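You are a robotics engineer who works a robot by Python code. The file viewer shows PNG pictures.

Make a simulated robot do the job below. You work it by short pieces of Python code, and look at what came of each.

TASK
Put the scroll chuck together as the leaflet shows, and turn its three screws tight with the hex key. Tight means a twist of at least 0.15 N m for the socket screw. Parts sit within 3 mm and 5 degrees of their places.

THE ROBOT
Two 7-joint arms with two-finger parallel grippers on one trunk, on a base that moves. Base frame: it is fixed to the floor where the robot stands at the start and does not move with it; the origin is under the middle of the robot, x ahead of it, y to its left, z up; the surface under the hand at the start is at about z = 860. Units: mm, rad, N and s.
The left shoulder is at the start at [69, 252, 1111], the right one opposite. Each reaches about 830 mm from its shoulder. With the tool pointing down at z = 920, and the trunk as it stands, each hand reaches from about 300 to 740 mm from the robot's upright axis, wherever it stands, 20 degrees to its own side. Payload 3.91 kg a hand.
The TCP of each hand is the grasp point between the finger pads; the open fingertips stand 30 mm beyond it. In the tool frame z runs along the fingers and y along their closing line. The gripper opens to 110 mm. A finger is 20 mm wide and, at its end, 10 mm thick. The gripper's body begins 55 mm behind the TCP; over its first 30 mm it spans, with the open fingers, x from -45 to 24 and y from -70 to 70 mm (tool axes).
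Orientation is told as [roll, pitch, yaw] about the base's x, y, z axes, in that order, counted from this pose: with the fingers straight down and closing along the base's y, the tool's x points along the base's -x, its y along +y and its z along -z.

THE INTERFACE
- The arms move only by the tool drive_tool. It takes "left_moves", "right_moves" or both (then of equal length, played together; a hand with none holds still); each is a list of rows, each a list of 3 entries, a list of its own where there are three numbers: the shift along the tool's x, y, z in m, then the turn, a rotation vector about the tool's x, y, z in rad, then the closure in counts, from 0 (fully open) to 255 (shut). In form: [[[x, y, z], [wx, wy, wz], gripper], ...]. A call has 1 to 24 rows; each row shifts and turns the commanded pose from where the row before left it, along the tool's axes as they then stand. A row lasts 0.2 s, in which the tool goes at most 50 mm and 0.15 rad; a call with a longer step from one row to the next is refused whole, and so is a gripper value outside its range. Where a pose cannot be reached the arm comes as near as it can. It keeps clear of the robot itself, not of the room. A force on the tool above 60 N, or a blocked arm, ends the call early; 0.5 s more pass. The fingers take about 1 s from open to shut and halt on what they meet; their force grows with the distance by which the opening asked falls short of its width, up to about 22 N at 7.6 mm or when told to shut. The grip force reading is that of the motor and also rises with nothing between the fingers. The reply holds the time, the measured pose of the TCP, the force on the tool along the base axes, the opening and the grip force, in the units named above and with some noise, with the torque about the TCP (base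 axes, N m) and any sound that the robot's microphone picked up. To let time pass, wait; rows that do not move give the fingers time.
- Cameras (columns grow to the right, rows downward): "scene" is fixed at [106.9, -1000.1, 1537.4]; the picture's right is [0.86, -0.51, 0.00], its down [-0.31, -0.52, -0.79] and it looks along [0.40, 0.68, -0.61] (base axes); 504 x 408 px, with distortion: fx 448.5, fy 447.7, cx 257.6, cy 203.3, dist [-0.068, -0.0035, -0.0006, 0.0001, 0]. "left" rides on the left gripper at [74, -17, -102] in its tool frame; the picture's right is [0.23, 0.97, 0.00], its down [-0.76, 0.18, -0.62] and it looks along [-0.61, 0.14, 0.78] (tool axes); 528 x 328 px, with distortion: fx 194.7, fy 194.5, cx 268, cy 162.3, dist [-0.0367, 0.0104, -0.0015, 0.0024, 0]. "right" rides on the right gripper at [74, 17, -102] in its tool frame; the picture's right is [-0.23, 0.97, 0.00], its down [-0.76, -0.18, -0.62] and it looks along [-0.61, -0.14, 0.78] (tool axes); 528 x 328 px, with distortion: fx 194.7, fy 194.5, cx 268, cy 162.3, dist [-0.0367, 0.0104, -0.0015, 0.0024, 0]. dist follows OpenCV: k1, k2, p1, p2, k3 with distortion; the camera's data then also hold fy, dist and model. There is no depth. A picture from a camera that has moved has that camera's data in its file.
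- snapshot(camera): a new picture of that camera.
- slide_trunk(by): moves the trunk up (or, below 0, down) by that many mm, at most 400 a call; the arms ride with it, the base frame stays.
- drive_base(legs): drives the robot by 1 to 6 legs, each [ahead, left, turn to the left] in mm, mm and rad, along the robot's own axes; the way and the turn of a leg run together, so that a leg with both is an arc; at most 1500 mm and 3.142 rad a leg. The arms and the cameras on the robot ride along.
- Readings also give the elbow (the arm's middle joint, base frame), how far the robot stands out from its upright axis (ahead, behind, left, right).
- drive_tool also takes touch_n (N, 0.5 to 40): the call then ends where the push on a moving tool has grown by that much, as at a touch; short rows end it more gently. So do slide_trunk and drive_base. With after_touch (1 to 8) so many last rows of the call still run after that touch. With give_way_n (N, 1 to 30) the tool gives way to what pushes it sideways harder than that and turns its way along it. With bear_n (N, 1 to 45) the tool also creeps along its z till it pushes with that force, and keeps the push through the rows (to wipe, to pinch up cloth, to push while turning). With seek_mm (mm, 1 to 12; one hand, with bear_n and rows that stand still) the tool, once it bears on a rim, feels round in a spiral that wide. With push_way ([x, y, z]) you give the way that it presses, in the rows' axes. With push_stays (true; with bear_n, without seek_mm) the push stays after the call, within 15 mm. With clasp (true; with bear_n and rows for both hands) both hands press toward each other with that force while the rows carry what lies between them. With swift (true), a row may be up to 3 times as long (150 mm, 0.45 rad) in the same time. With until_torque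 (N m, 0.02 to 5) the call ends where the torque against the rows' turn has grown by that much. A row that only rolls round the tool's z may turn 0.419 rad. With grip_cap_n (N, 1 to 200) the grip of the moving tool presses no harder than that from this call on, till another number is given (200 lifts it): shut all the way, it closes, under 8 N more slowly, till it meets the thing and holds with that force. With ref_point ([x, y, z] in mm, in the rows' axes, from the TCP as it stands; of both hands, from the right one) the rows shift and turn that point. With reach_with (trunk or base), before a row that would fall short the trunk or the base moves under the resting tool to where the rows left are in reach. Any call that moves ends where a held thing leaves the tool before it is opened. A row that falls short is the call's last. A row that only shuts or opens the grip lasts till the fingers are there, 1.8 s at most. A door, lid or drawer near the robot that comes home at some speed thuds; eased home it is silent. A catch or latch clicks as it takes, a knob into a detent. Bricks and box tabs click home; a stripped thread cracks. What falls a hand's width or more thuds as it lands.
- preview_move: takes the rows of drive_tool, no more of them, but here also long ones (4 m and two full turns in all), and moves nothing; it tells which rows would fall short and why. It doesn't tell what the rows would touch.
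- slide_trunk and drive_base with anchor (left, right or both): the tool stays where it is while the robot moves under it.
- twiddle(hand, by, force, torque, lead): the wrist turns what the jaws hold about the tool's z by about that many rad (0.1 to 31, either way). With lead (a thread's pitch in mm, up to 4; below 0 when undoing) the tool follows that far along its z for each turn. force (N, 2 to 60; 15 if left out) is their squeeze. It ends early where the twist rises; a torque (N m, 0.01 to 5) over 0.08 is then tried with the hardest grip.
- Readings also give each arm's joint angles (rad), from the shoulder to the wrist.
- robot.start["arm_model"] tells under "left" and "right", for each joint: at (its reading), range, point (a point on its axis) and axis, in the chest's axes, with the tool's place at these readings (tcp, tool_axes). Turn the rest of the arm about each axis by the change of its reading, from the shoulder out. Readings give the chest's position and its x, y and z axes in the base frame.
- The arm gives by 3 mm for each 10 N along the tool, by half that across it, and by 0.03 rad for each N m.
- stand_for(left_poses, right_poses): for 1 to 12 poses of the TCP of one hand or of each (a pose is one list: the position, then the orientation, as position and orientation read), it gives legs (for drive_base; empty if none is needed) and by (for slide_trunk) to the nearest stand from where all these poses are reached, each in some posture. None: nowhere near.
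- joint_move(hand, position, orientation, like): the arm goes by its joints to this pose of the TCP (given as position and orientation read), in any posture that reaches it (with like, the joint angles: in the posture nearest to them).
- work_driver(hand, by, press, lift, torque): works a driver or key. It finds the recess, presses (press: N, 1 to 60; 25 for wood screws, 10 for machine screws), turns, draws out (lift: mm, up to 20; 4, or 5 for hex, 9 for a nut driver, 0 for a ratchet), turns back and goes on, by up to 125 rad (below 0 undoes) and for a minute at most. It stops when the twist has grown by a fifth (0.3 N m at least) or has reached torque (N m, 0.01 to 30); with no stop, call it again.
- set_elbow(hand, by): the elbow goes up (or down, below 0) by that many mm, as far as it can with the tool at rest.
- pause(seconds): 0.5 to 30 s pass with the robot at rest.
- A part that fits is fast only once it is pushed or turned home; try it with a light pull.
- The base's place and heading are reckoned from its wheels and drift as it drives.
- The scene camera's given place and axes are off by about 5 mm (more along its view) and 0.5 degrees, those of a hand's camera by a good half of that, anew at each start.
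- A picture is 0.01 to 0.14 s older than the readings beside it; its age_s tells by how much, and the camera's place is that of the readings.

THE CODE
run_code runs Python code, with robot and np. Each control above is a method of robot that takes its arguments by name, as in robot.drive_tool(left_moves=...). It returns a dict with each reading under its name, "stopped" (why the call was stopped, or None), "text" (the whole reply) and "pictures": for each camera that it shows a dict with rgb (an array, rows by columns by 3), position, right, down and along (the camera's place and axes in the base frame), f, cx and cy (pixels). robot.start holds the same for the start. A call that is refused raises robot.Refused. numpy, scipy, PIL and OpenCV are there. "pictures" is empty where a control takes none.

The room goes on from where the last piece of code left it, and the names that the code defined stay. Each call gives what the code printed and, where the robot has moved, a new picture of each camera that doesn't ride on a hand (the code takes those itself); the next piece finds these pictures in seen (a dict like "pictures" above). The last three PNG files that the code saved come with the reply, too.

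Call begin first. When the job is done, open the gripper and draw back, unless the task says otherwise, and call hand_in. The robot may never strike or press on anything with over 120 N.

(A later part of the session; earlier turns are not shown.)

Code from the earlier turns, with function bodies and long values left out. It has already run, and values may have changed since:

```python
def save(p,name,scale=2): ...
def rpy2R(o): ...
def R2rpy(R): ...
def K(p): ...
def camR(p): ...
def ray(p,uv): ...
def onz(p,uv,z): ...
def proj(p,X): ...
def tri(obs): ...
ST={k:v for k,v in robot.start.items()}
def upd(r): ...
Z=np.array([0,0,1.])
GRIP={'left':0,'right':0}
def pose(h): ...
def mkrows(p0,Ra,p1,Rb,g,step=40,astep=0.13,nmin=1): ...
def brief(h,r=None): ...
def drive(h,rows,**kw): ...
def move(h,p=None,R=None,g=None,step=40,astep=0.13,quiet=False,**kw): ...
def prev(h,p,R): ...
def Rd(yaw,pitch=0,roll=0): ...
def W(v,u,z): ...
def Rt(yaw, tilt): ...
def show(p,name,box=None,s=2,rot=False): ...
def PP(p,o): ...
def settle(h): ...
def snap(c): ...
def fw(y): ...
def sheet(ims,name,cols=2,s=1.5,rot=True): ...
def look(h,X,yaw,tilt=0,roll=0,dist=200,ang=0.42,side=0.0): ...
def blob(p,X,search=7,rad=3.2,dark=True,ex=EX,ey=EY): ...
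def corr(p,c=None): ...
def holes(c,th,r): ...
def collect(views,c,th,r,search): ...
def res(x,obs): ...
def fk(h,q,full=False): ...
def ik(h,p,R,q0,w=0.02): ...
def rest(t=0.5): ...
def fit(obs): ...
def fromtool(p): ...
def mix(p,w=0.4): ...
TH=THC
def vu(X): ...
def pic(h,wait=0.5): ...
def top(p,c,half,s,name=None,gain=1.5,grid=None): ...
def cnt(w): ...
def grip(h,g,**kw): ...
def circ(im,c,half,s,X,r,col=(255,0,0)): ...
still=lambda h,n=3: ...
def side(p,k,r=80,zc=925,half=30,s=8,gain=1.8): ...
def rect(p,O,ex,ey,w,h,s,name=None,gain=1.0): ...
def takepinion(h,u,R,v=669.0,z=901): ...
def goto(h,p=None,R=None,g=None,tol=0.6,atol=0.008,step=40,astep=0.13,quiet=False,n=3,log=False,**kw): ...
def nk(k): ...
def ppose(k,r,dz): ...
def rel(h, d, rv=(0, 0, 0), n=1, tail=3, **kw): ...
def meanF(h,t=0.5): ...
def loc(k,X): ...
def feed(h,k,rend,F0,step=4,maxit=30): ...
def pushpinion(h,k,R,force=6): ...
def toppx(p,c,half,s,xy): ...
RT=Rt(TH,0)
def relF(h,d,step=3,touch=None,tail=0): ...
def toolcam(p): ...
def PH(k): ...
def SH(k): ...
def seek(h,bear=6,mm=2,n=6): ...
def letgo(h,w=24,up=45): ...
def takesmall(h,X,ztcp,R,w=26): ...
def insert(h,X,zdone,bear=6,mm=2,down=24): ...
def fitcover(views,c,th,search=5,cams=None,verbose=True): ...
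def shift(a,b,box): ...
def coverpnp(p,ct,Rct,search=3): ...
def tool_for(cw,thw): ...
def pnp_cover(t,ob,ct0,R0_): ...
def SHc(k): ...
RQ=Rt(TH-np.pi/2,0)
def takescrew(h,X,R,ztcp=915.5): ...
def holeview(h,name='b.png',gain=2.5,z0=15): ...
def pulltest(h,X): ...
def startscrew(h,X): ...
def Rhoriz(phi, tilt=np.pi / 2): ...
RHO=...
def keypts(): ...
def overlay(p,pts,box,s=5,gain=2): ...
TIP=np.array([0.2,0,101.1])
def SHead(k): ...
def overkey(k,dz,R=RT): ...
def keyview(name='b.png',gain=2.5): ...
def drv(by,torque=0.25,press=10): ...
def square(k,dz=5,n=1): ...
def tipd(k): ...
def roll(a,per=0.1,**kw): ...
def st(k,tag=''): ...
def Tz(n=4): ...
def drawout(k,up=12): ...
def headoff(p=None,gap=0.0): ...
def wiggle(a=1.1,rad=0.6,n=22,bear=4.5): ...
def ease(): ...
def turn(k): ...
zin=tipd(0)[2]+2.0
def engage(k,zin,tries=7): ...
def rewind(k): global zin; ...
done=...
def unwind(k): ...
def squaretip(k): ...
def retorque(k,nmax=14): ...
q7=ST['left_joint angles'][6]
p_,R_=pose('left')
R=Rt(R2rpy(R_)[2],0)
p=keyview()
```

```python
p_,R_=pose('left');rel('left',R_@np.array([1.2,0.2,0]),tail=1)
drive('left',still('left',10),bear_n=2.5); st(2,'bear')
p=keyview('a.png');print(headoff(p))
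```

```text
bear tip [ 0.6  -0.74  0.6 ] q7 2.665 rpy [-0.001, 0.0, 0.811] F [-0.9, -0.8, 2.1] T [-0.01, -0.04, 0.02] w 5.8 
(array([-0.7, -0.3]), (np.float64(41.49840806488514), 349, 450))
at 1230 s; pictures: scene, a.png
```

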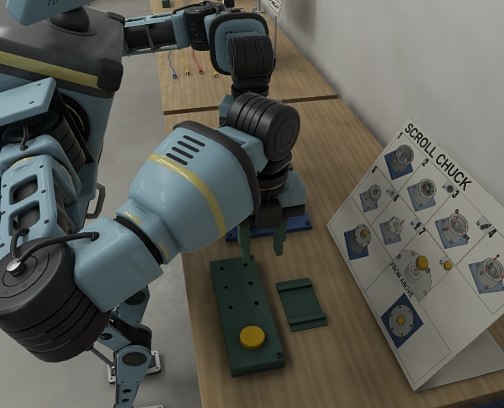

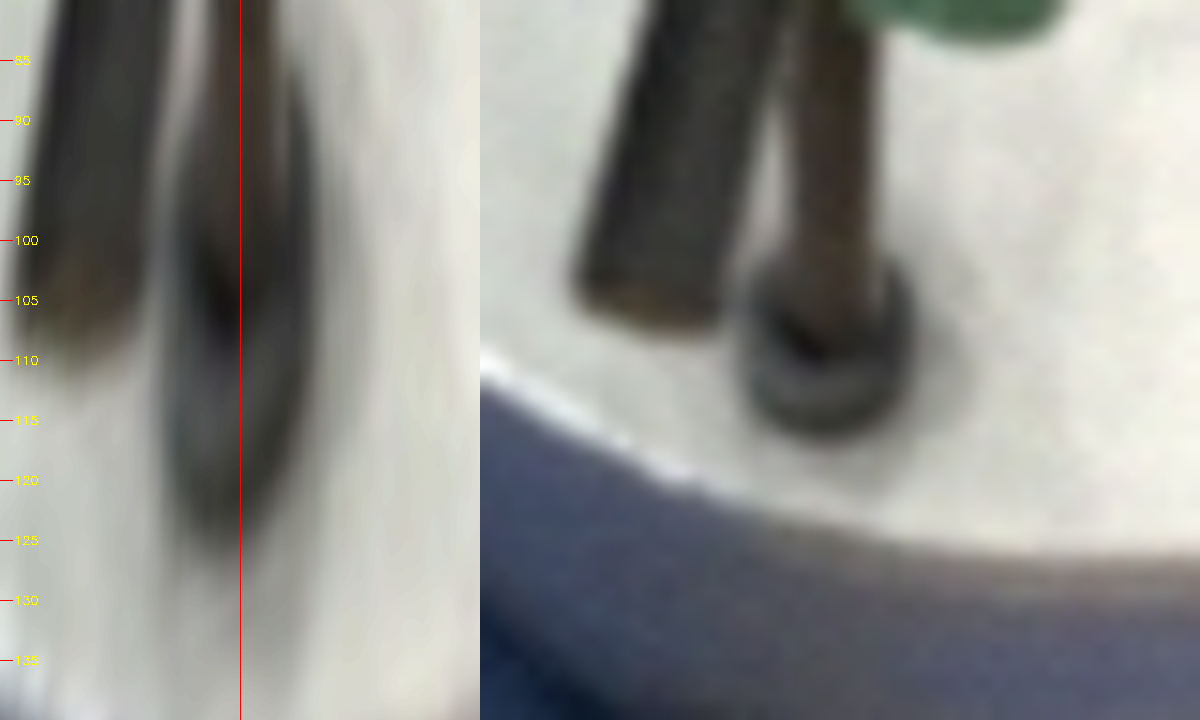

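```python
XREF=np.array([-1.4,-0.8]); TIP=np.array([-1.2,-0.5,101.1])
def roll(a,per=0.1,**kw):
    per=min(per,0.145)
    n=int(np.ceil(abs(a)/per)); rows=[[[0,0,0],[0,0,float(a/n)],255]]*n
    for i in range(0,n,24):
        r=drive('left',rows[i:i+24],ref_point=[float(TIP[0]),float(TIP[1]),0.0],**kw)
        if r['stopped']: break
    return r
def turn(k):
    while True:
        q7=ST['left_joint angles'][6]; T=ST['left_torque'][2]
        room=q7+2.75
        if room<0.12: return False
        a=min(room,0.4 if T<0.06 else (0.15 if T<0.16 else 0.07))
        r=roll(a,0.1 if T<0.06 else 0.04,bear_n=4); st(k,'turn')
        if ST['left_torque'][2]>0.17 or ST['left_gripper_width']>6.1:
            t=Tz(3); print('   held',t)
            if t>0.23 or ST['left_gripper_width']>6.6: return True
        ease()
zin=-1.9
ok=engage(2,zin);print(ok)
done=False
if ok: done=turn(2)
print(done)
```

```text
off [-0.55 -0.39] z -4.3 q7 2.278 Tz -0.01
True
turn tip [-0.27  1.63 -4.4 ] q7 1.874 rpy [-0.001, -0.001, 0.009] F [0.4, -0.2, 2.6] T [0.03, -0.04, 0.0] w 5.8 
turn tip [ 0.64 -0.37 -4.7 ] q7 1.47 rpy [0.001, 0.004, -0.39] F [-1.1, 1.7, 3.1] T [0.1, 0.13, 0.01] w 5.8 
turn tip [-0.76  0.1  -4.5 ] q7 1.082 rpy [0.002, -0.002, -0.784] F [-0.4, 0.0, 2.1] T [0.02, 0.01, 0.05] w 5.8 
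turn tip [-1.03  0.34 -4.6 ] q7 0.681 rpy [0.003, 0.002, -1.184] F [1.4, 0.9, 5.8] T [0.09, -0.08, 0.02] w 5.8 
turn tip [-0.03  1.79 -4.9 ] q7 0.281 rpy [0.007, -0.003, -1.591] F [0.8, 0.8, 3.0] T [0.02, -0.05, 0.0] w 5.8 
turn tip [ 0.8  3.6 -5.3] q7 -0.126 rpy [0.001, -0.001, -1.99] F [0.2, -0.9, 2.4] T [-0.03, -0.05, 0.03] w 5.8 
turn tip [ 1.07  3.61 -5.41] q7 -0.522 rpy [0.007, 0.004, -2.386] F [0.6, 0.2, 3.1] T [-0.03, -0.09, 0.04] w 5.8 
turn tip [ 1.2   2.21 -5.9 ] q7 -0.93 rpy [0.0, 0.005, -2.789] F [1.1, -0.7, 3.5] T [-0.05, -0.11, 0.03] w 5.8 
turn tip [ 1.39  2.15 -6.01] q7 -1.326 rpy [-0.001, 0.008, 3.095] F [1.8, 1.2, 2.8] T [-0.06, -0.12, 0.0] w 5.8 
turn tip [ 0.62  1.72 -5.11] q7 -1.726 rpy [0.002, 0.008, 2.694] F [1.3, -0.5, 3.4] T [-0.09, -0.18, 0.02] w 5.8 
turn tip [ 0.63  1.45 -5.8 ] q7 -2.122 rpy [-0.003, 0.006, 2.297] F [1.2, -0.4, 5.7] T [-0.05, -0.03, 0.02] w 5.8 
turn tip [ 0.74  1.18 -7.  ] q7 -2.52 rpy [-0.005, 0.005, 1.898] F [0.7, -0.5, 3.5] T [-0.02, -0.02, 0.01] w 5.8 
turn tip [ 0.59  0.99 -7.1 ] q7 -2.752 rpy [-0.001, 0.005, 1.665] F [0.9, 0.0, 3.2] T [0.02, -0.08, -0.01] w 5.8 
False
at 1260 s; pictures: scene
```

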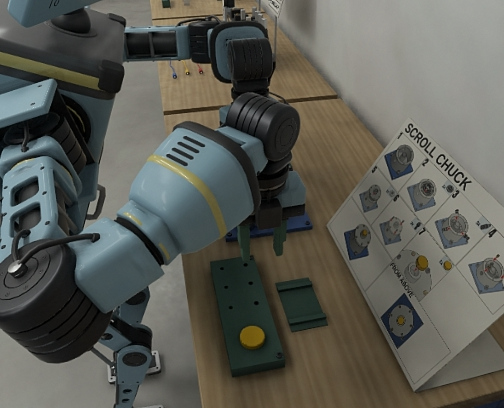

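```python
for s_ in range(2):
    if not rewind(2): break
    keyview('a.png')
    zin+=0.4
    ok=engage(2,zin);print(ok,zin)
    if not ok: break
    done=turn(2)
    if done: break
print(done)
keyview('b.png');
```

```text
wound tip [0.01 1.4  0.81] q7 2.595 rpy [0.001, -0.005, 0.772] F [0.1, -0.5, -0.6] T [0.02, 0.01, -0.01] w 5.8 
  off [ 0.13 -0.24] z -1.6 q7 2.206 Tz 0.05
  off [-0.6   0.21] z -1.9 q7 1.81 Tz 0.02
  off [ 0.49 -0.24] z -1.7 q7 1.428 Tz 0.01
  off [0.41 0.06] z -5.5 q7 1.028 Tz 0.01
True -4.702594497506402
turn tip [ 0.13  0.3  -6.59] q7 0.625 rpy [0.0, -0.005, -1.233] F [0.4, -1.3, 3.2] T [-0.02, -0.03, 0.02] w 5.8 
turn tip [ 0.11  0.49 -6.7 ] q7 0.227 rpy [0.004, 0.0, -1.632] F [-0.2, -1.3, 2.5] T [-0.22, 0.01, 0.02] w 5.8 
turn tip [-0.35  0.66 -6.8 ] q7 0.079 rpy [0.001, -0.001, -1.779] F [0.1, -0.9, 2.6] T [-0.02, 0.0, 0.04] w 5.8 
turn tip [-0.38  0.85 -6.7 ] q7 -0.325 rpy [0.003, 0.002, -2.185] F [-0.3, -0.2, 2.9] T [-0.02, 0.01, 0.01] w 5.8 
turn tip [ 0.96  2.58 -6.  ] q7 -0.726 rpy [0.001, 0.001, -2.581] F [0.2, 0.6, 4.0] T [0.03, -0.11, 0.02] w 5.8 
turn tip [ 0.99  2.28 -6.01] q7 -1.117 rpy [0.004, 0.004, -2.975] F [0.6, 0.6, 2.5] T [-0.01, -0.03, -0.01] w 5.8 
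turn tip [ 1.87  2.46 -6.8 ] q7 -1.525 rpy [-0.002, 0.004, 2.903] F [0.5, -0.1, 3.0] T [-0.05, -0.05, 0.0] w 5.8 
turn tip [ 2.25  2.42 -6.9 ] q7 -1.918 rpy [-0.004, 0.007, 2.505] F [-0.1, 0.7, 4.0] T [-0.03, 0.04, 0.03] w 5.8 
turn tip [ 0.87  0.54 -7.21] q7 -2.323 rpy [-0.001, 0.007, 2.098] F [0.5, -0.3, 3.3] T [-0.03, -0.02, 0.0] w 5.8 
turn tip [ 0.75  0.08 -7.31] q7 -2.724 rpy [0.002, 0.006, 1.703] F [1.1, -1.0, 3.5] T [-0.05, -0.06, -0.01] w 5.8 
wound tip [0.67 0.85 0.41] q7 2.667 rpy [-0.005, -0.003, 0.805] F [0.2, -0.6, -1.3] T [0.0, 0.01, 0.01] w 5.8 
  off [0.36 0.06] z -4.9 q7 2.274 Tz 0.0
  off [-0.4  -0.16] z -5.8 q7 1.876 Tz 0.02
True -4.906177947299829
turn tip [ 1.42  1.79 -6.98] q7 1.482 rpy [-0.008, -0.007, -0.392] F [-1.9, -1.2, 2.4] T [-0.16, 0.04, -0.01] w 5.8 
turn tip [ 0.96  0.99 -7.19] q7 1.08 rpy [0.001, -0.006, -0.791] F [0.0, -0.8, 1.2] T [-0.11, 0.04, 0.0] w 5.8 
turn tip [ 0.95  0.68 -7.39] q7 0.677 rpy [0.003, -0.006, -1.193] F [-0.3, -0.8, 2.7] T [-0.07, 0.02, 0.03] w 5.8 
turn tip [ 0.46  0.18 -7.3 ] q7 0.276 rpy [0.0, -0.003, -1.591] F [0.2, 0.2, 3.0] T [0.01, -0.05, -0.04] w 5.8 
turn tip [ 0.86  2.21 -6.7 ] q7 -0.138 rpy [-0.003, 0.002, -2.0] F [-1.4, 0.1, 3.4] T [0.02, 0.09, 0.0] w 5.8 
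turn tip [ 0.89  2.04 -6.7 ] q7 -0.538 rpy [-0.001, -0.001, -2.397] F [0.0, -0.2, 3.8] T [0.02, 0.05, 0.03] w 5.8 
turn tip [ 0.36  1.73 -7.5 ] q7 -0.937 rpy [-0.002, -0.001, -2.797] F [-1.3, 0.0, 5.4] T [0.04, 0.08, 0.01] w 5.8 
turn tip [ 0.32  1.75 -7.6 ] q7 -1.333 rpy [0.005, 0.002, 3.088] F [0.2, 0.5, 4.3] T [-0.08, -0.03, 0.0] w 5.8 
turn tip [ 0.86  0.39 -7.41] q7 -1.726 rpy [0.004, 0.005, 2.692] F [0.3, 0.2, 3.5] T [-0.05, -0.02, -0.02] w 5.8 
turn tip [ 1.08  0.85 -7.5 ] q7 -2.131 rpy [-0.001, 0.003, 2.29] F [0.4, -0.1, 4.3] T [-0.01, 0.0, 0.01] w 5.8 
turn tip [ 1.3   0.68 -7.6 ] q7 -2.531 rpy [-0.001, 0.004, 1.889] F [0.5, 0.4, 3.0] T [0.02, 0.03, 0.02] w 5.8 
turn tip [ 1.23  0.25 -7.9 ] q7 -2.747 rpy [-0.001, 0.005, 1.67] F [0.1, -0.5, 5.0] T [-0.02, 0.0, -0.01] w 5.8 
False
at 1348 s; pictures: scene, a.png, b.png
```

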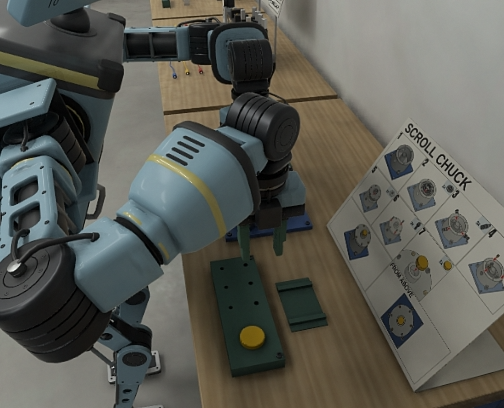

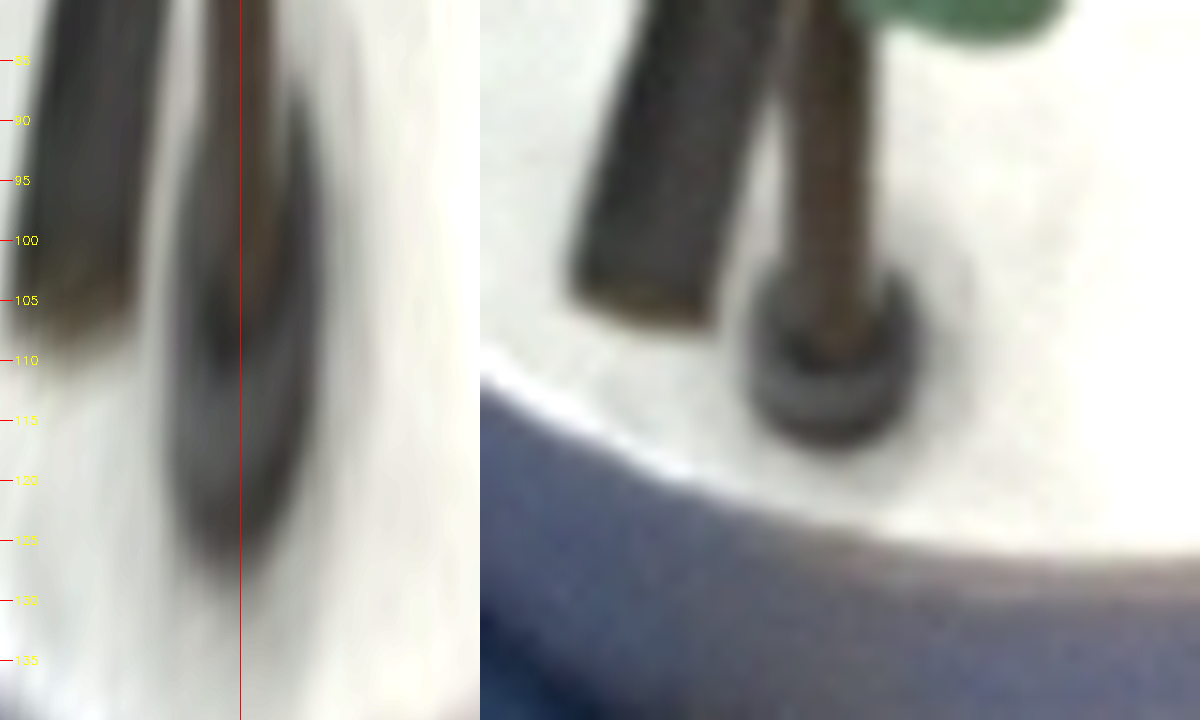

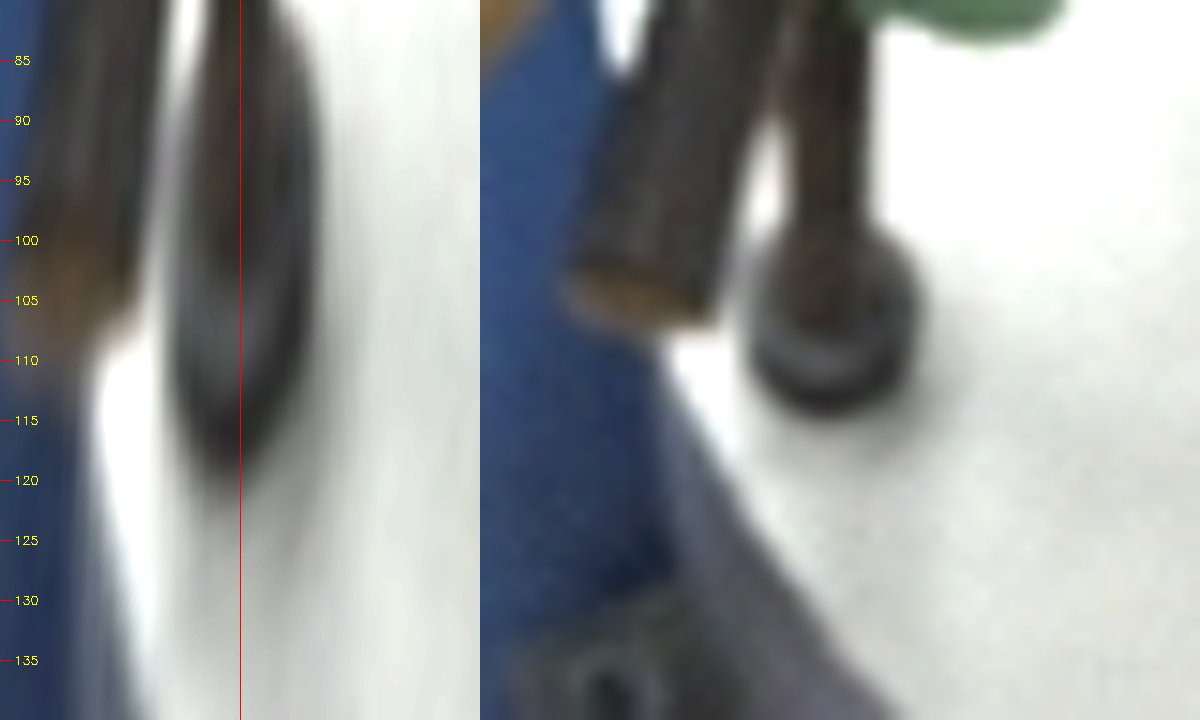

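```python
if rewind(2):
    zin+=0.5
    ok=engage(2,zin);print(ok,zin)
    if ok: done=turn(2)
print(done)
keyview('b.png');
```

```text
wound tip [ 0.67  0.87 -0.4 ] q7 2.611 rpy [-0.001, 0.0, 0.773] F [0.2, 0.0, -1.0] T [0.02, 0.01, 0.01] w 5.8 
  off [ 0.31 -0.01] z -4.7 q7 2.222 Tz 0.05
  off [-0.08  0.43] z -7.3 q7 1.831 Tz -0.01
True -5.402594497506357
turn tip [ 0.18 -0.17 -6.69] q7 1.436 rpy [-0.004, -0.003, -0.425] F [-0.1, -0.2, 5.0] T [0.04, -0.01, 0.02] w 5.8 
turn tip [ 0.36 -0.02 -6.8 ] q7 1.031 rpy [0.004, -0.004, -0.83] F [-0.5, 0.1, 4.4] T [-0.04, -0.01, 0.01] w 5.8 
turn tip [ 1.3   1.5  -7.59] q7 0.634 rpy [0.0, -0.004, -1.231] F [-0.3, -1.5, 5.3] T [-0.13, 0.06, 0.02] w 5.8 
turn tip [ 1.04  1.4  -7.69] q7 0.237 rpy [0.003, -0.007, -1.63] F [0.7, -0.3, 4.9] T [-0.01, -0.05, 0.0] w 5.8 
turn tip [-0.48  1.06 -8.1 ] q7 -0.166 rpy [0.002, 0.003, -2.028] F [0.0, -0.5, 3.6] T [-0.09, -0.03, 0.01] w 5.8 
turn tip [-0.49  1.07 -8.2 ] q7 -0.564 rpy [0.005, -0.001, -2.426] F [-0.9, 0.1, 3.5] T [0.02, -0.05, 0.01] w 5.8 
turn tip [-0.27  1.33 -8.3 ] q7 -0.958 rpy [0.007, 0.003, -2.824] F [1.0, -0.5, 5.8] T [-0.03, -0.1, 0.0] w 5.8 
turn tip [-0.19  1.38 -8.31] q7 -1.365 rpy [0.005, 0.006, 3.051] F [0.4, -0.9, 3.8] T [-0.01, -0.02, 0.03] w 5.8 
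turn tip [-0.02  0.28 -9.41] q7 -1.759 rpy [0.004, 0.004, 2.661] F [-0.2, 1.5, 5.3] T [-0.1, -0.15, 0.2] w 5.8 
   held 0.133
turn tip [-0.11  0.21 -9.31] q7 -1.904 rpy [0.003, 0.006, 2.517] F [-0.6, 0.4, 2.7] T [-0.07, -0.04, 0.19] w 5.9 
   held 0.14
turn tip [ 0.25  1.39 -8.61] q7 -2.053 rpy [0.001, 0.007, 2.364] F [0.5, 0.6, 5.0] T [-0.19, 0.05, 0.26] w 5.6 
   held 0.177
turn tip [ 0.06  1.37 -8.61] q7 -2.206 rpy [0.007, 0.007, 2.214] F [0.7, 0.2, 6.1] T [-0.16, 0.06, 0.26] w 6.7 
   held 0.22
True
at 1392 s; pictures: scene, b.png
```

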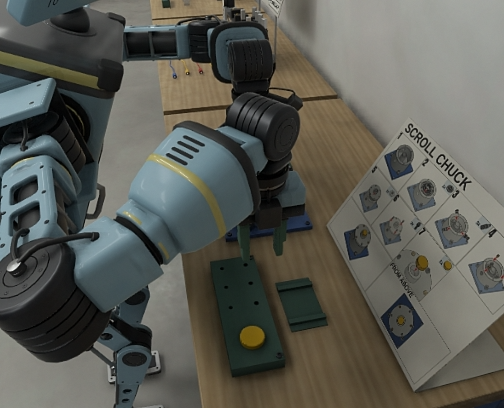

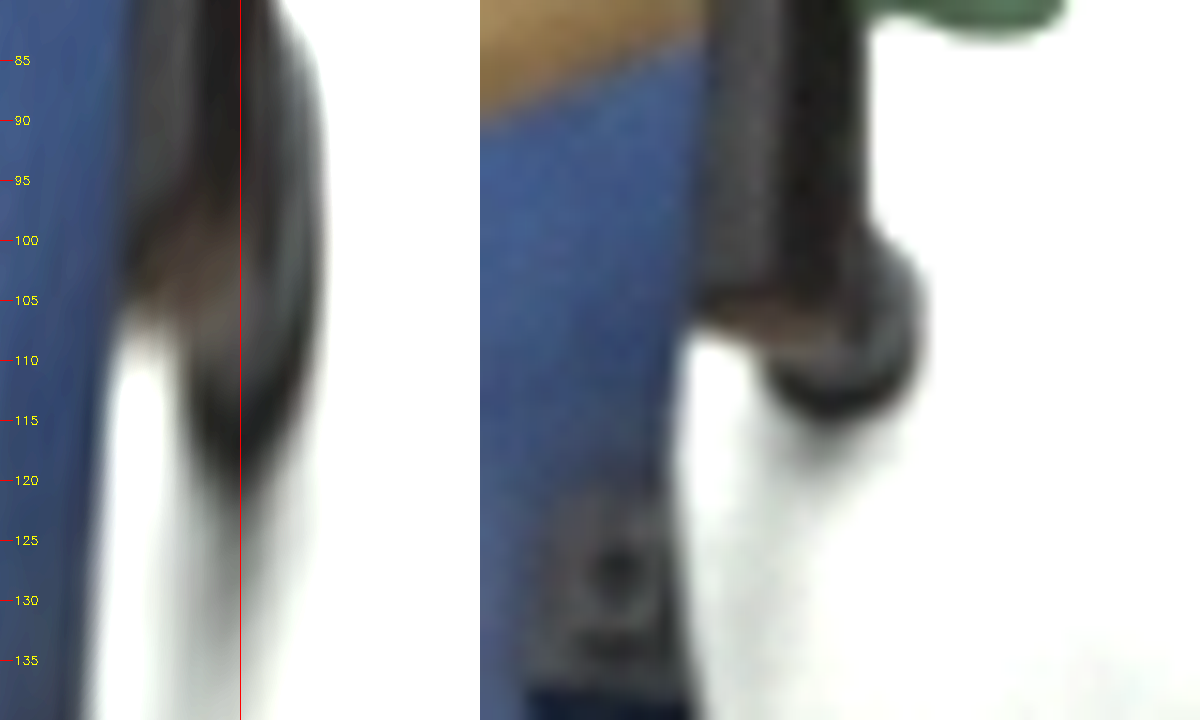

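```python
unwind(2); retorque(2,7)
print([Tz(2) for i in range(4)],ST['left_gripper_width'])
```

```text
relaxed tip [-0.2  -0.23 -8.81] q7 -2.019 rpy [0.003, 0.005, 2.399] F [0.6, -0.3, 6.1] T [-0.11, 0.0, 0.0] w 5.5 
  q7 -2.072 yaw 2.352 Tz 0.11 w 5.5 F [0.9, 0.6, 3.6]
  q7 -2.128 yaw 2.291 Tz 0.205 w 5.4 F [-0.5, 0.2, 3.8]
  q7 -2.19 yaw 2.23 Tz 0.19 w 5.8 F [0.0, 0.3, 3.2]
  q7 -2.246 yaw 2.173 Tz 0.2 w 6.1 F [-0.6, 0.3, 4.5]
  q7 -2.309 yaw 2.111 Tz 0.21 w 6.4 F [-0.2, 0.8, 3.9]
  q7 -2.367 yaw 2.054 Tz 0.21 w 6.5 F [-0.7, 0.3, 3.9]
  q7 -2.431 yaw 1.99 Tz 0.23 w 7.3 F [-0.3, 0.8, 3.3]
[0.205, 0.205, 0.2, 0.215] 7.2
at 1413 s; pictures: scene
```

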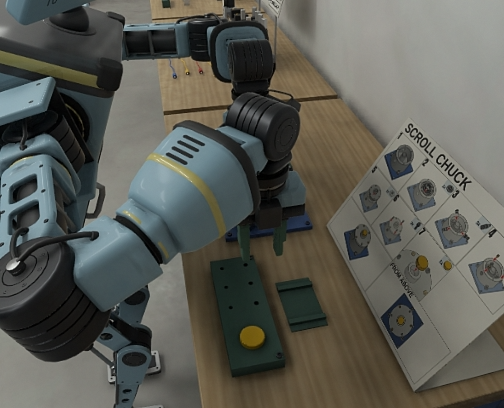

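```python
unwind(2)
drawout(2,16)
rel('left',Z*28,n=2,tail=0)
q7=ST['left_joint angles'][6]; roll(-(2.0-q7),0.3)
p_,R_=pose('left'); R=Rt(R2rpy(R_)[2],0)
move('left',overkey(1,35,R),R)
goto('left',overkey(1,1,R),R,n=2,step=10,log=True);st(1)
p=keyview('a.png');print(headoff(p,3))
drive('left',still('left',10),bear_n=2.5); st(1,'bear')
p=keyview('b.png');print(headoff(p))
```

```text
relaxed tip [-0.22  0.33 -6.8 ] q7 -2.194 rpy [0.001, 0.003, 2.229] F [0.0, -0.6, 5.5] T [-0.03, -0.06, -0.01] w 5.5 
out tip [0.05 1.69 7.3 ] q7 -2.197 rpy [0.0, 0.001, 2.23] F [0.0, 0.4, -0.7] T [0.0, 0.03, 0.01] w 5.5 
left pos [521.1, -208.7, 1104.6] rpy [-0.003, -0.002, 0.155] F [0.5, 0.5, -0.9] T [-0.03, -0.01, 0.01] w 5.5 gf 22.1 stop: None
  err [ 1.51 -3.62  0.8 ] [-0.001, 0.002, 0.006]
  err [ 0.38 -0.62  0.1 ] [0.001, -0.002, 0.001]
  err [ 0.32 -0.43  0.5 ] [0.001, -0.002, 0.001]
left pos [522.5, -212.3, 1070.2] rpy [0.001, 0.002, 0.159] F [0.2, 0.3, -0.9] T [0.04, -0.01, 0.01] w 5.5 gf 21.5 stop: None
 tip [ 0.09 -0.43  1.5 ] q7 2.0 rpy [0.001, 0.002, 0.159] F [0.2, 0.3, -0.9] T [0.04, -0.01, 0.01] w 5.5 
(array([-1.  , -1.85]), (np.float64(47.97439426852591), 370, 460))
bear tip [ 0.21 -1.84 -3.  ] q7 2.002 rpy [0.001, 0.001, 0.159] F [-0.2, 0.7, 2.9] T [0.0, 0.01, -0.01] w 5.5 
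(array([-1.48, -1.33]), (np.float64(46.354979626937336), 363, 440))
at 1437 s; pictures: scene, a.png, b.png
```

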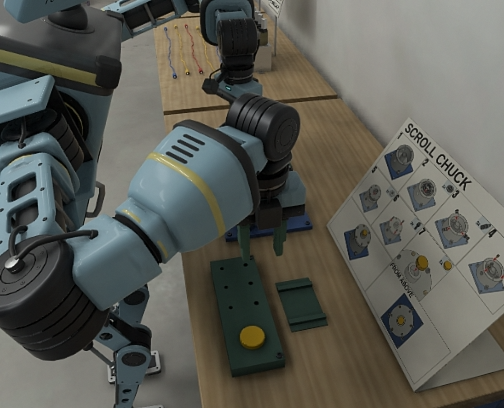

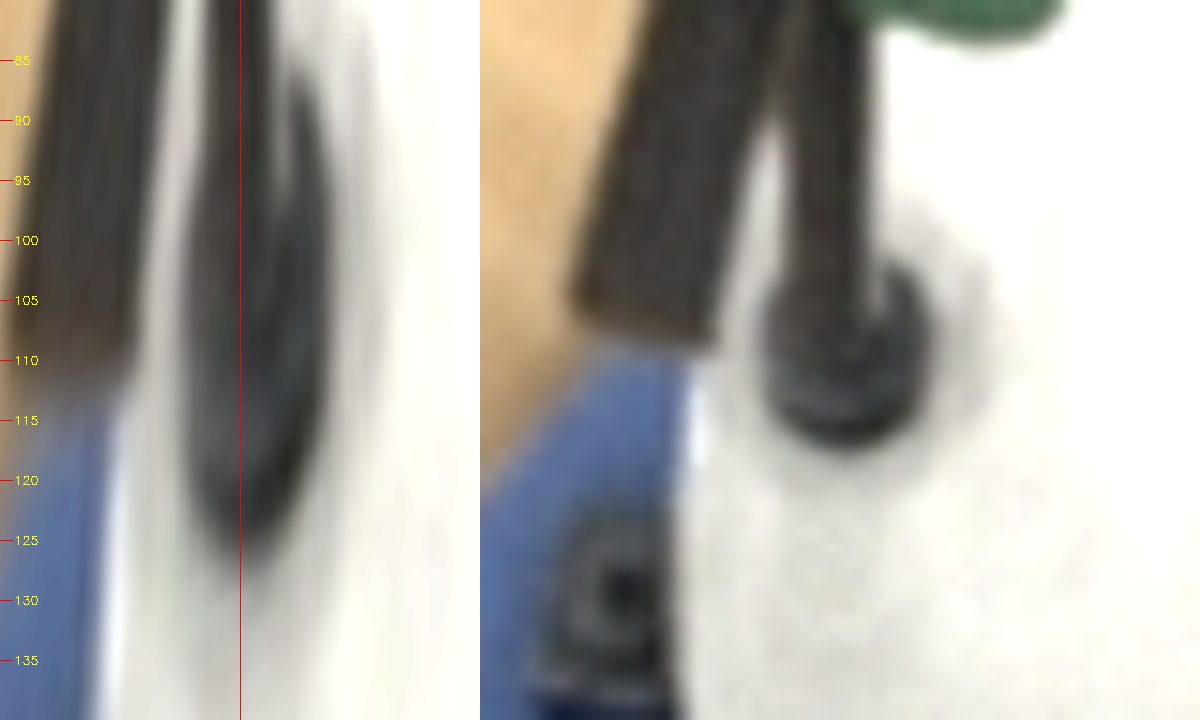

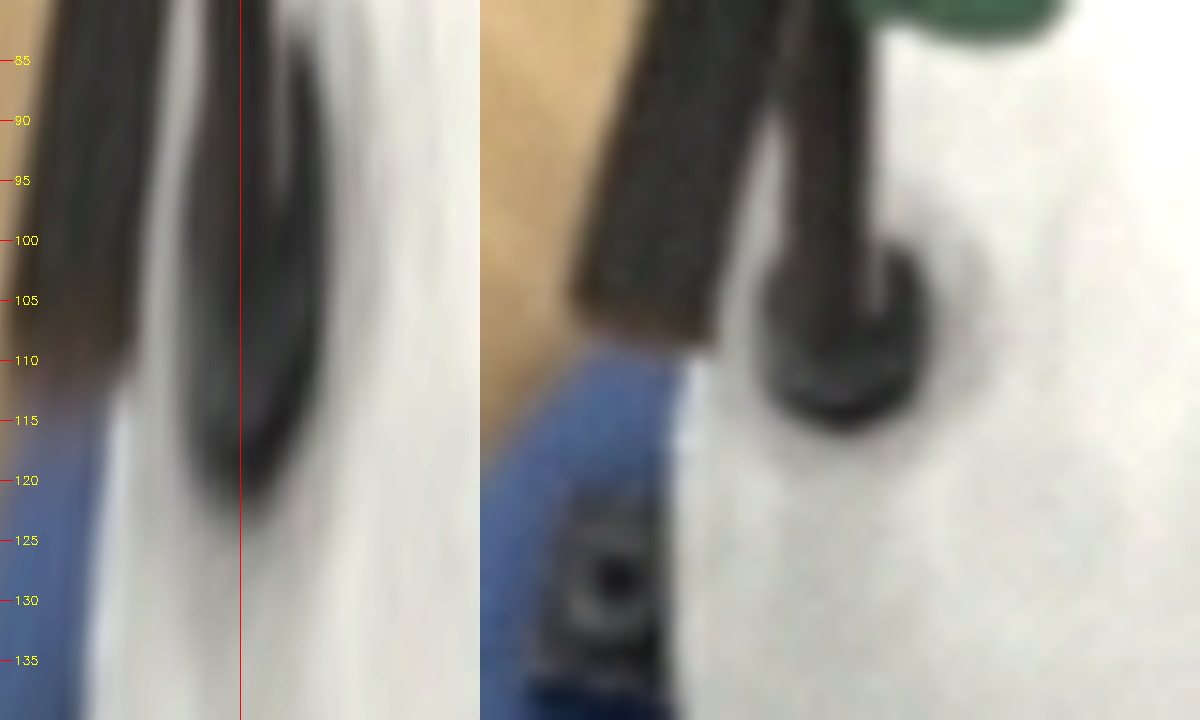

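```python
XREF=np.array([-1.4,-0.4])
def engage2(k,zin,tries=9):
    for i in range(tries):
        for j in range(3):
            o,b=headoff(gap=max(0,tipd(k)[2]-(zin+2.5))); o=o-XREF
            if np.linalg.norm(o)<0.55: break
            o=np.clip(o,-2,2); p_,R_=pose('left'); rel('left',R_@np.array([o[0]*.7,o[1]*.7,0]),tail=1)
        r=roll(0.2,0.025,bear_n=3); print('  off',o,'z',tipd(k)[2].round(1),'q7',ST['left_joint angles'][6],'Tz',ST['left_torque'][2],ST['left_gripper_width'])
        if tipd(k)[2]<zin or ST['left_torque'][2]>0.1: return True
    return False
ok=engage2(1,-5.5);print(ok)
if ok:
    if ST['left_torque'][2]>0.08: unwind(1)
    drive('left',still('left',8),bear_n=4); ease(); st(1,'in')
    retorque(1,14); print([Tz(2) for i in range(3)],ST['left_gripper_width']); st(1)
```

```text
off [-0.08 -0.56] z -4.4 q7 1.81 Tz 0.04 5.5
  off [0.7  0.03] z -4.9 q7 1.62 Tz 0.0 5.5
  off [0.38 0.03] z -3.5 q7 1.424 Tz 0.05 5.5
  off [ 0.54 -0.04] z -3.6 q7 1.227 Tz 0.04 5.5
  off [ 0.54 -0.04] z -5.7 q7 1.031 Tz -0.03 5.5
True
in tip [ 0.54 -1.14 -9.1 ] q7 1.033 rpy [0.0, 0.001, -0.839] F [-0.1, 0.8, 4.7] T [0.03, 0.04, -0.02] w 5.5 
  q7 0.979 yaw -0.898 Tz 0.01 w 5.5 F [0.2, -0.4, 5.1]
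  q7 0.918 yaw -0.958 Tz 0.015 w 5.5 F [0.0, 0.8, 3.0]
  q7 0.86 yaw -1.014 Tz 0.155 w 5.6 F [1.4, 0.6, 4.9]
  q7 0.805 yaw -1.072 Tz 0.19 w 5.9 F [1.0, -1.4, 2.1]
  q7 0.744 yaw -1.135 Tz 0.225 w 6.3 F [0.8, -0.5, 2.9]
  q7 0.682 yaw -1.196 Tz 0.205 w 6.8 F [1.6, -1.1, 3.4]
[0.195, 0.155, 0.175] 6.7
 tip [ 2.28 -0.02 -8.4 ] q7 0.682 rpy [0.006, 0.002, -1.197] F [1.1, -1.2, 3.3] T [0.07, -0.21, 0.17] w 6.7
at 1474 s; pictures: scene
```

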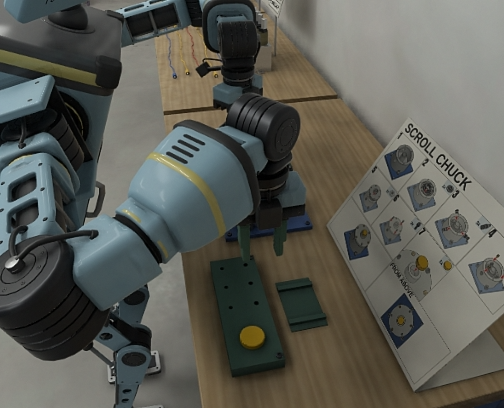

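```python
unwind(1); ease()
r=roll(0.26,0.035,bear_n=5); st(1,'pull'); print([Tz(2) for i in range(3)],ST['left_gripper_width'])
if ST['left_gripper_width']<7.0:
    r=roll(0.07,0.035,bear_n=5); st(1,'pull'); print([Tz(2) for i in range(3)],ST['left_gripper_width'])
keyview('b.png');
```

```text
relaxed tip [ 1.43 -1.63 -8.39] q7 0.824 rpy [0.003, -0.005, -1.052] F [0.5, 0.4, 6.1] T [0.05, -0.08, 0.02] w 5.8 
pull tip [ 1.34 -1.5  -8.3 ] q7 0.581 rpy [0.006, 0.0, -1.296] F [0.3, -0.7, 5.6] T [0.17, -0.13, 0.26] w 6.9 
[0.22, 0.205, 0.19] 6.9
pull tip [ 1.98 -2.5  -7.51] q7 0.508 rpy [0.005, 0.005, -1.371] F [-0.5, -0.7, 4.6] T [0.13, -0.21, 0.3] w 7.5 
[0.225, 0.205, 0.185] 7.7
at 1487 s; pictures: scene, b.png
```

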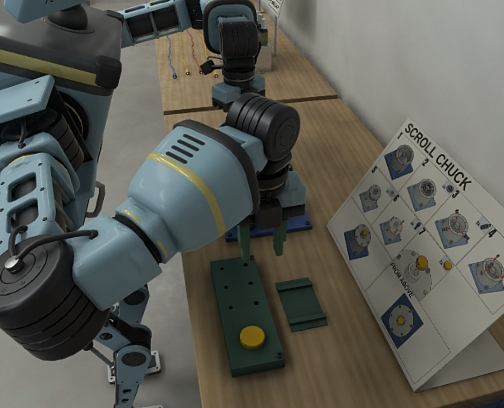

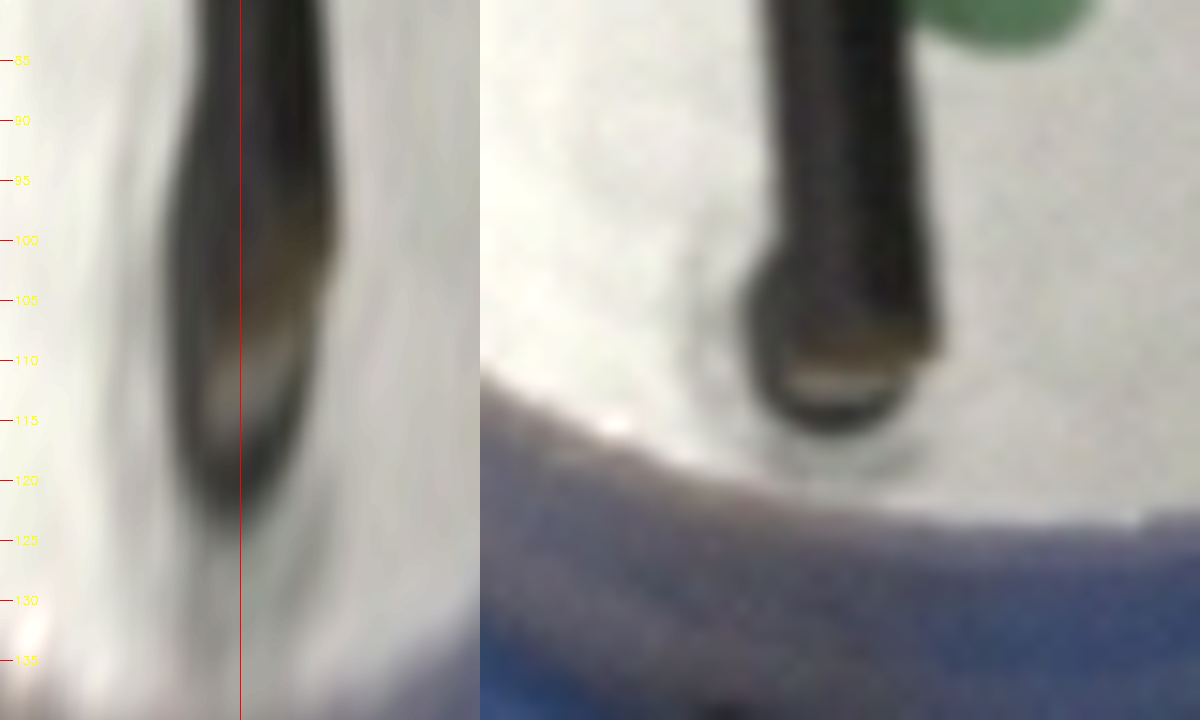

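```python
unwind(1)
drawout(1,16)
rel('left',Z*40,n=2,tail=0)
move('left',W(578,140,1180),RT);print(ST['left_joint angles'])
RH0=Rhoriz(TH+np.pi/2)
move('right',W(570,-230,1130),RQ,g=cnt(30))
r=prev('right',W(580,-15,1140),RH0)
assert 'every row' in r['text']
move('right',W(580,-15,1140),RH0,step=25,astep=0.1)
rows=[[[0,0,0],[0,0,float(np.pi/16)],GRIP['right']]]*16
r=robot.preview_move(right_moves=rows);print(r['text'])
assert 'every row' in r['text']
drive('right',rows)
goto('right',W(579,-5,1113),RHO,n=2)
goto('left',W(579,72,1177.5),RT,n=2)
pr=pic('right');pl=pic('left',0)
pL,RL=pose('left')
pts=[pL+RL@TIP,pL+RL@np.array([0,0,8.2]),pL+RL@np.array([0,0,50])]
a=overlay(pr,pts,(190,20,350,200),gain=1.3);b=overlay(pl,pts,(190,20,350,200))
sheet([a,b],'a.png',s=1,rot=False)
```

```text
relaxed tip [ 1.81 -2.5  -7.6 ] q7 0.796 rpy [0.004, 0.002, -1.086] F [1.5, -1.0, 3.1] T [-0.03, -0.13, 0.01] w 5.2 
out tip [ 2.32 -1.43  5.7 ] q7 0.784 rpy [-0.001, 0.001, -1.084] F [-0.3, -0.1, -0.7] T [0.0, 0.01, -0.01] w 5.2 
left pos [594.7, -39.3, 1182.1] rpy [-0.004, -0.003, -0.294] F [0.0, -0.3, 0.4] T [-0.01, 0.02, 0.01] w 5.2 gf 21.6 stop: None
[2.37, 0.682, -1.48, 1.885, 1.99, -1.791, 1.272]
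right pos [477.0, -390.7, 1132.7] rpy [0.003, 0.001, -1.868] F [-0.1, -0.4, 0.4] T [0.02, -0.02, 0.01] w 29.8 gf 0.2 stop: None
every row is in reach
right pos [553.0, -184.8, 1138.1] rpy [-2.204, 1.569, 2.202] F [-0.1, -0.7, 0.0] T [-0.03, 0.02, 0.01] w 29.8 gf 0.1 stop: None
every row is in reach
right pos [550.3, -174.9, 1113.5] rpy [-1.393, -1.567, 2.667] F [-0.2, 0.1, -0.3] T [-0.03, -0.05, -0.01] w 29.8 gf 0.2 stop: None
left pos [573.8, -101.9, 1176.2] rpy [0.001, -0.004, -0.296] F [-1.0, 0.5, -0.8] T [-0.01, -0.02, 0.0] w 5.2 gf 22.6 stop: None
at 1515 s; pictures: scene, a.png
```

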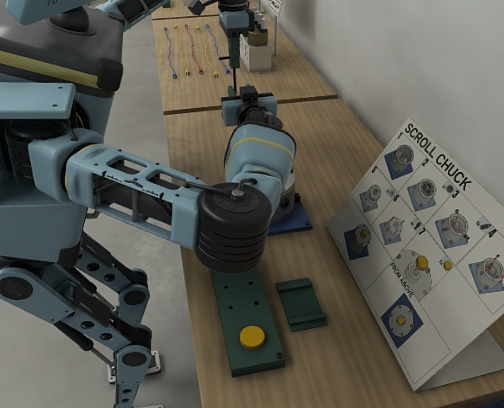

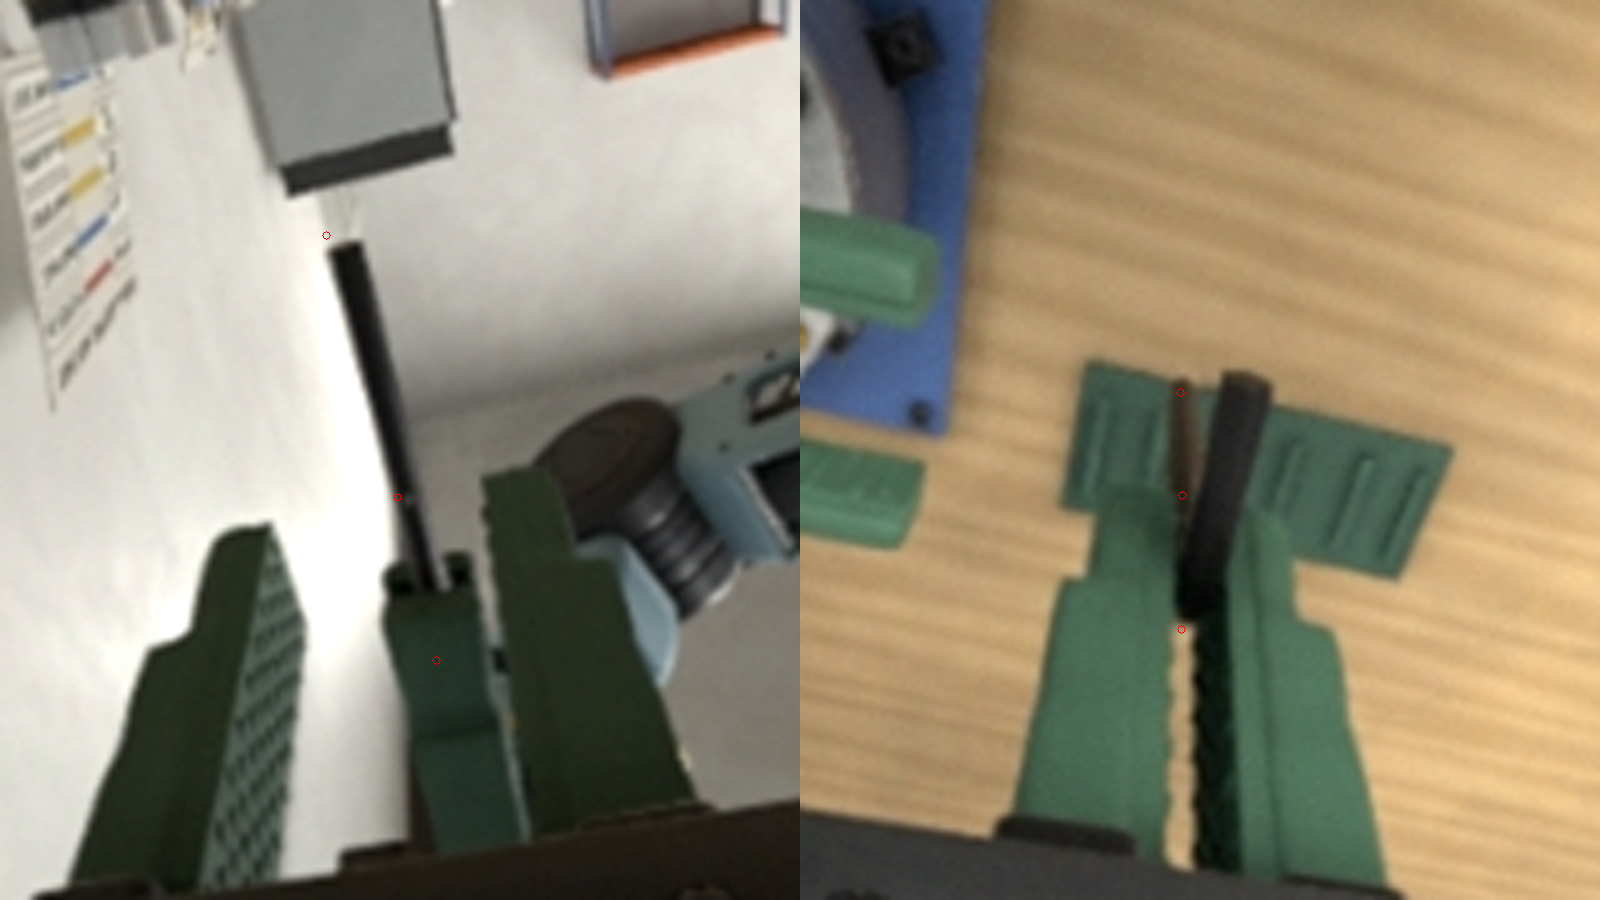

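```python
t=toolcam(pr)
def onplane(t,xy,z):
    o,d=ray(t,(190+xy[0]/5-.5,20+xy[1]/5-.5)); return o+d*(z-o[2])/d[2]
pR_,RR_=pose('right'); zk=(RR_.T@(pL-pR_))[2]
tipR=onplane(t,(347,245),zk); upR=onplane(t,(432,585),zk); print(zk,tipR,upR)
ymid=tipR[1]+(upR[1]-tipR[1])*(tipR[0]-(tipR[0]-36.6))/(tipR[0]-upR[0])
tgt=pR_+RR_@np.array([tipR[0]-36.6,ymid,zk-21.8]); print(vu(tgt))
goto('right',tgt,RHO,g=cnt(24),n=3,step=10,tol=0.8,log=True)
grip('right',255);brief('left')
pr2=pic('right');pl2=pic('left',0)
sheet([overlay(pr2,[],(190,20,350,200),gain=1.3),overlay(pl2,[],(190,20,350,200))],'a.png',s=1,rot=False)
```

```text
76.40850245800497 [35.51 -0.07 76.41] [-34.73   0.99  76.41]
[ 576.78   50.18 1114.54]
  err [ 0.88 -1.03  0.26] [0.004, 0.001, -0.004]
  err [ 1.04 -1.19  0.26] [0.0, 0.001, -0.004]
  err [-0.28 -0.98 -0.54] [0.005, 0.001, -0.003]
  err [-0.34  0.89 -0.04] [-0.003, -0.0, 0.001]
right pos [565.8, -121.5, 1114.5] rpy [-1.388, -1.57, 2.656] F [-0.4, 0.5, -0.2] T [-0.01, 0.03, 0.0] w 24.3 gf 0.0 stop: None
right pos [565.7, -121.4, 1114.5] rpy [-1.556, -1.564, 2.822] F [-0.7, -0.3, -0.5] T [-0.06, -0.19, 0.01] w 5.9 gf 22.0 stop: None
left pos [573.8, -102.0, 1176.1] rpy [0.002, 0.001, -0.296] F [0.2, 0.0, -0.7] T [0.05, 0.12, 0.02] w 5.2 gf 21.6 stop: None
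at 1522 s; pictures: scene, a.png
```

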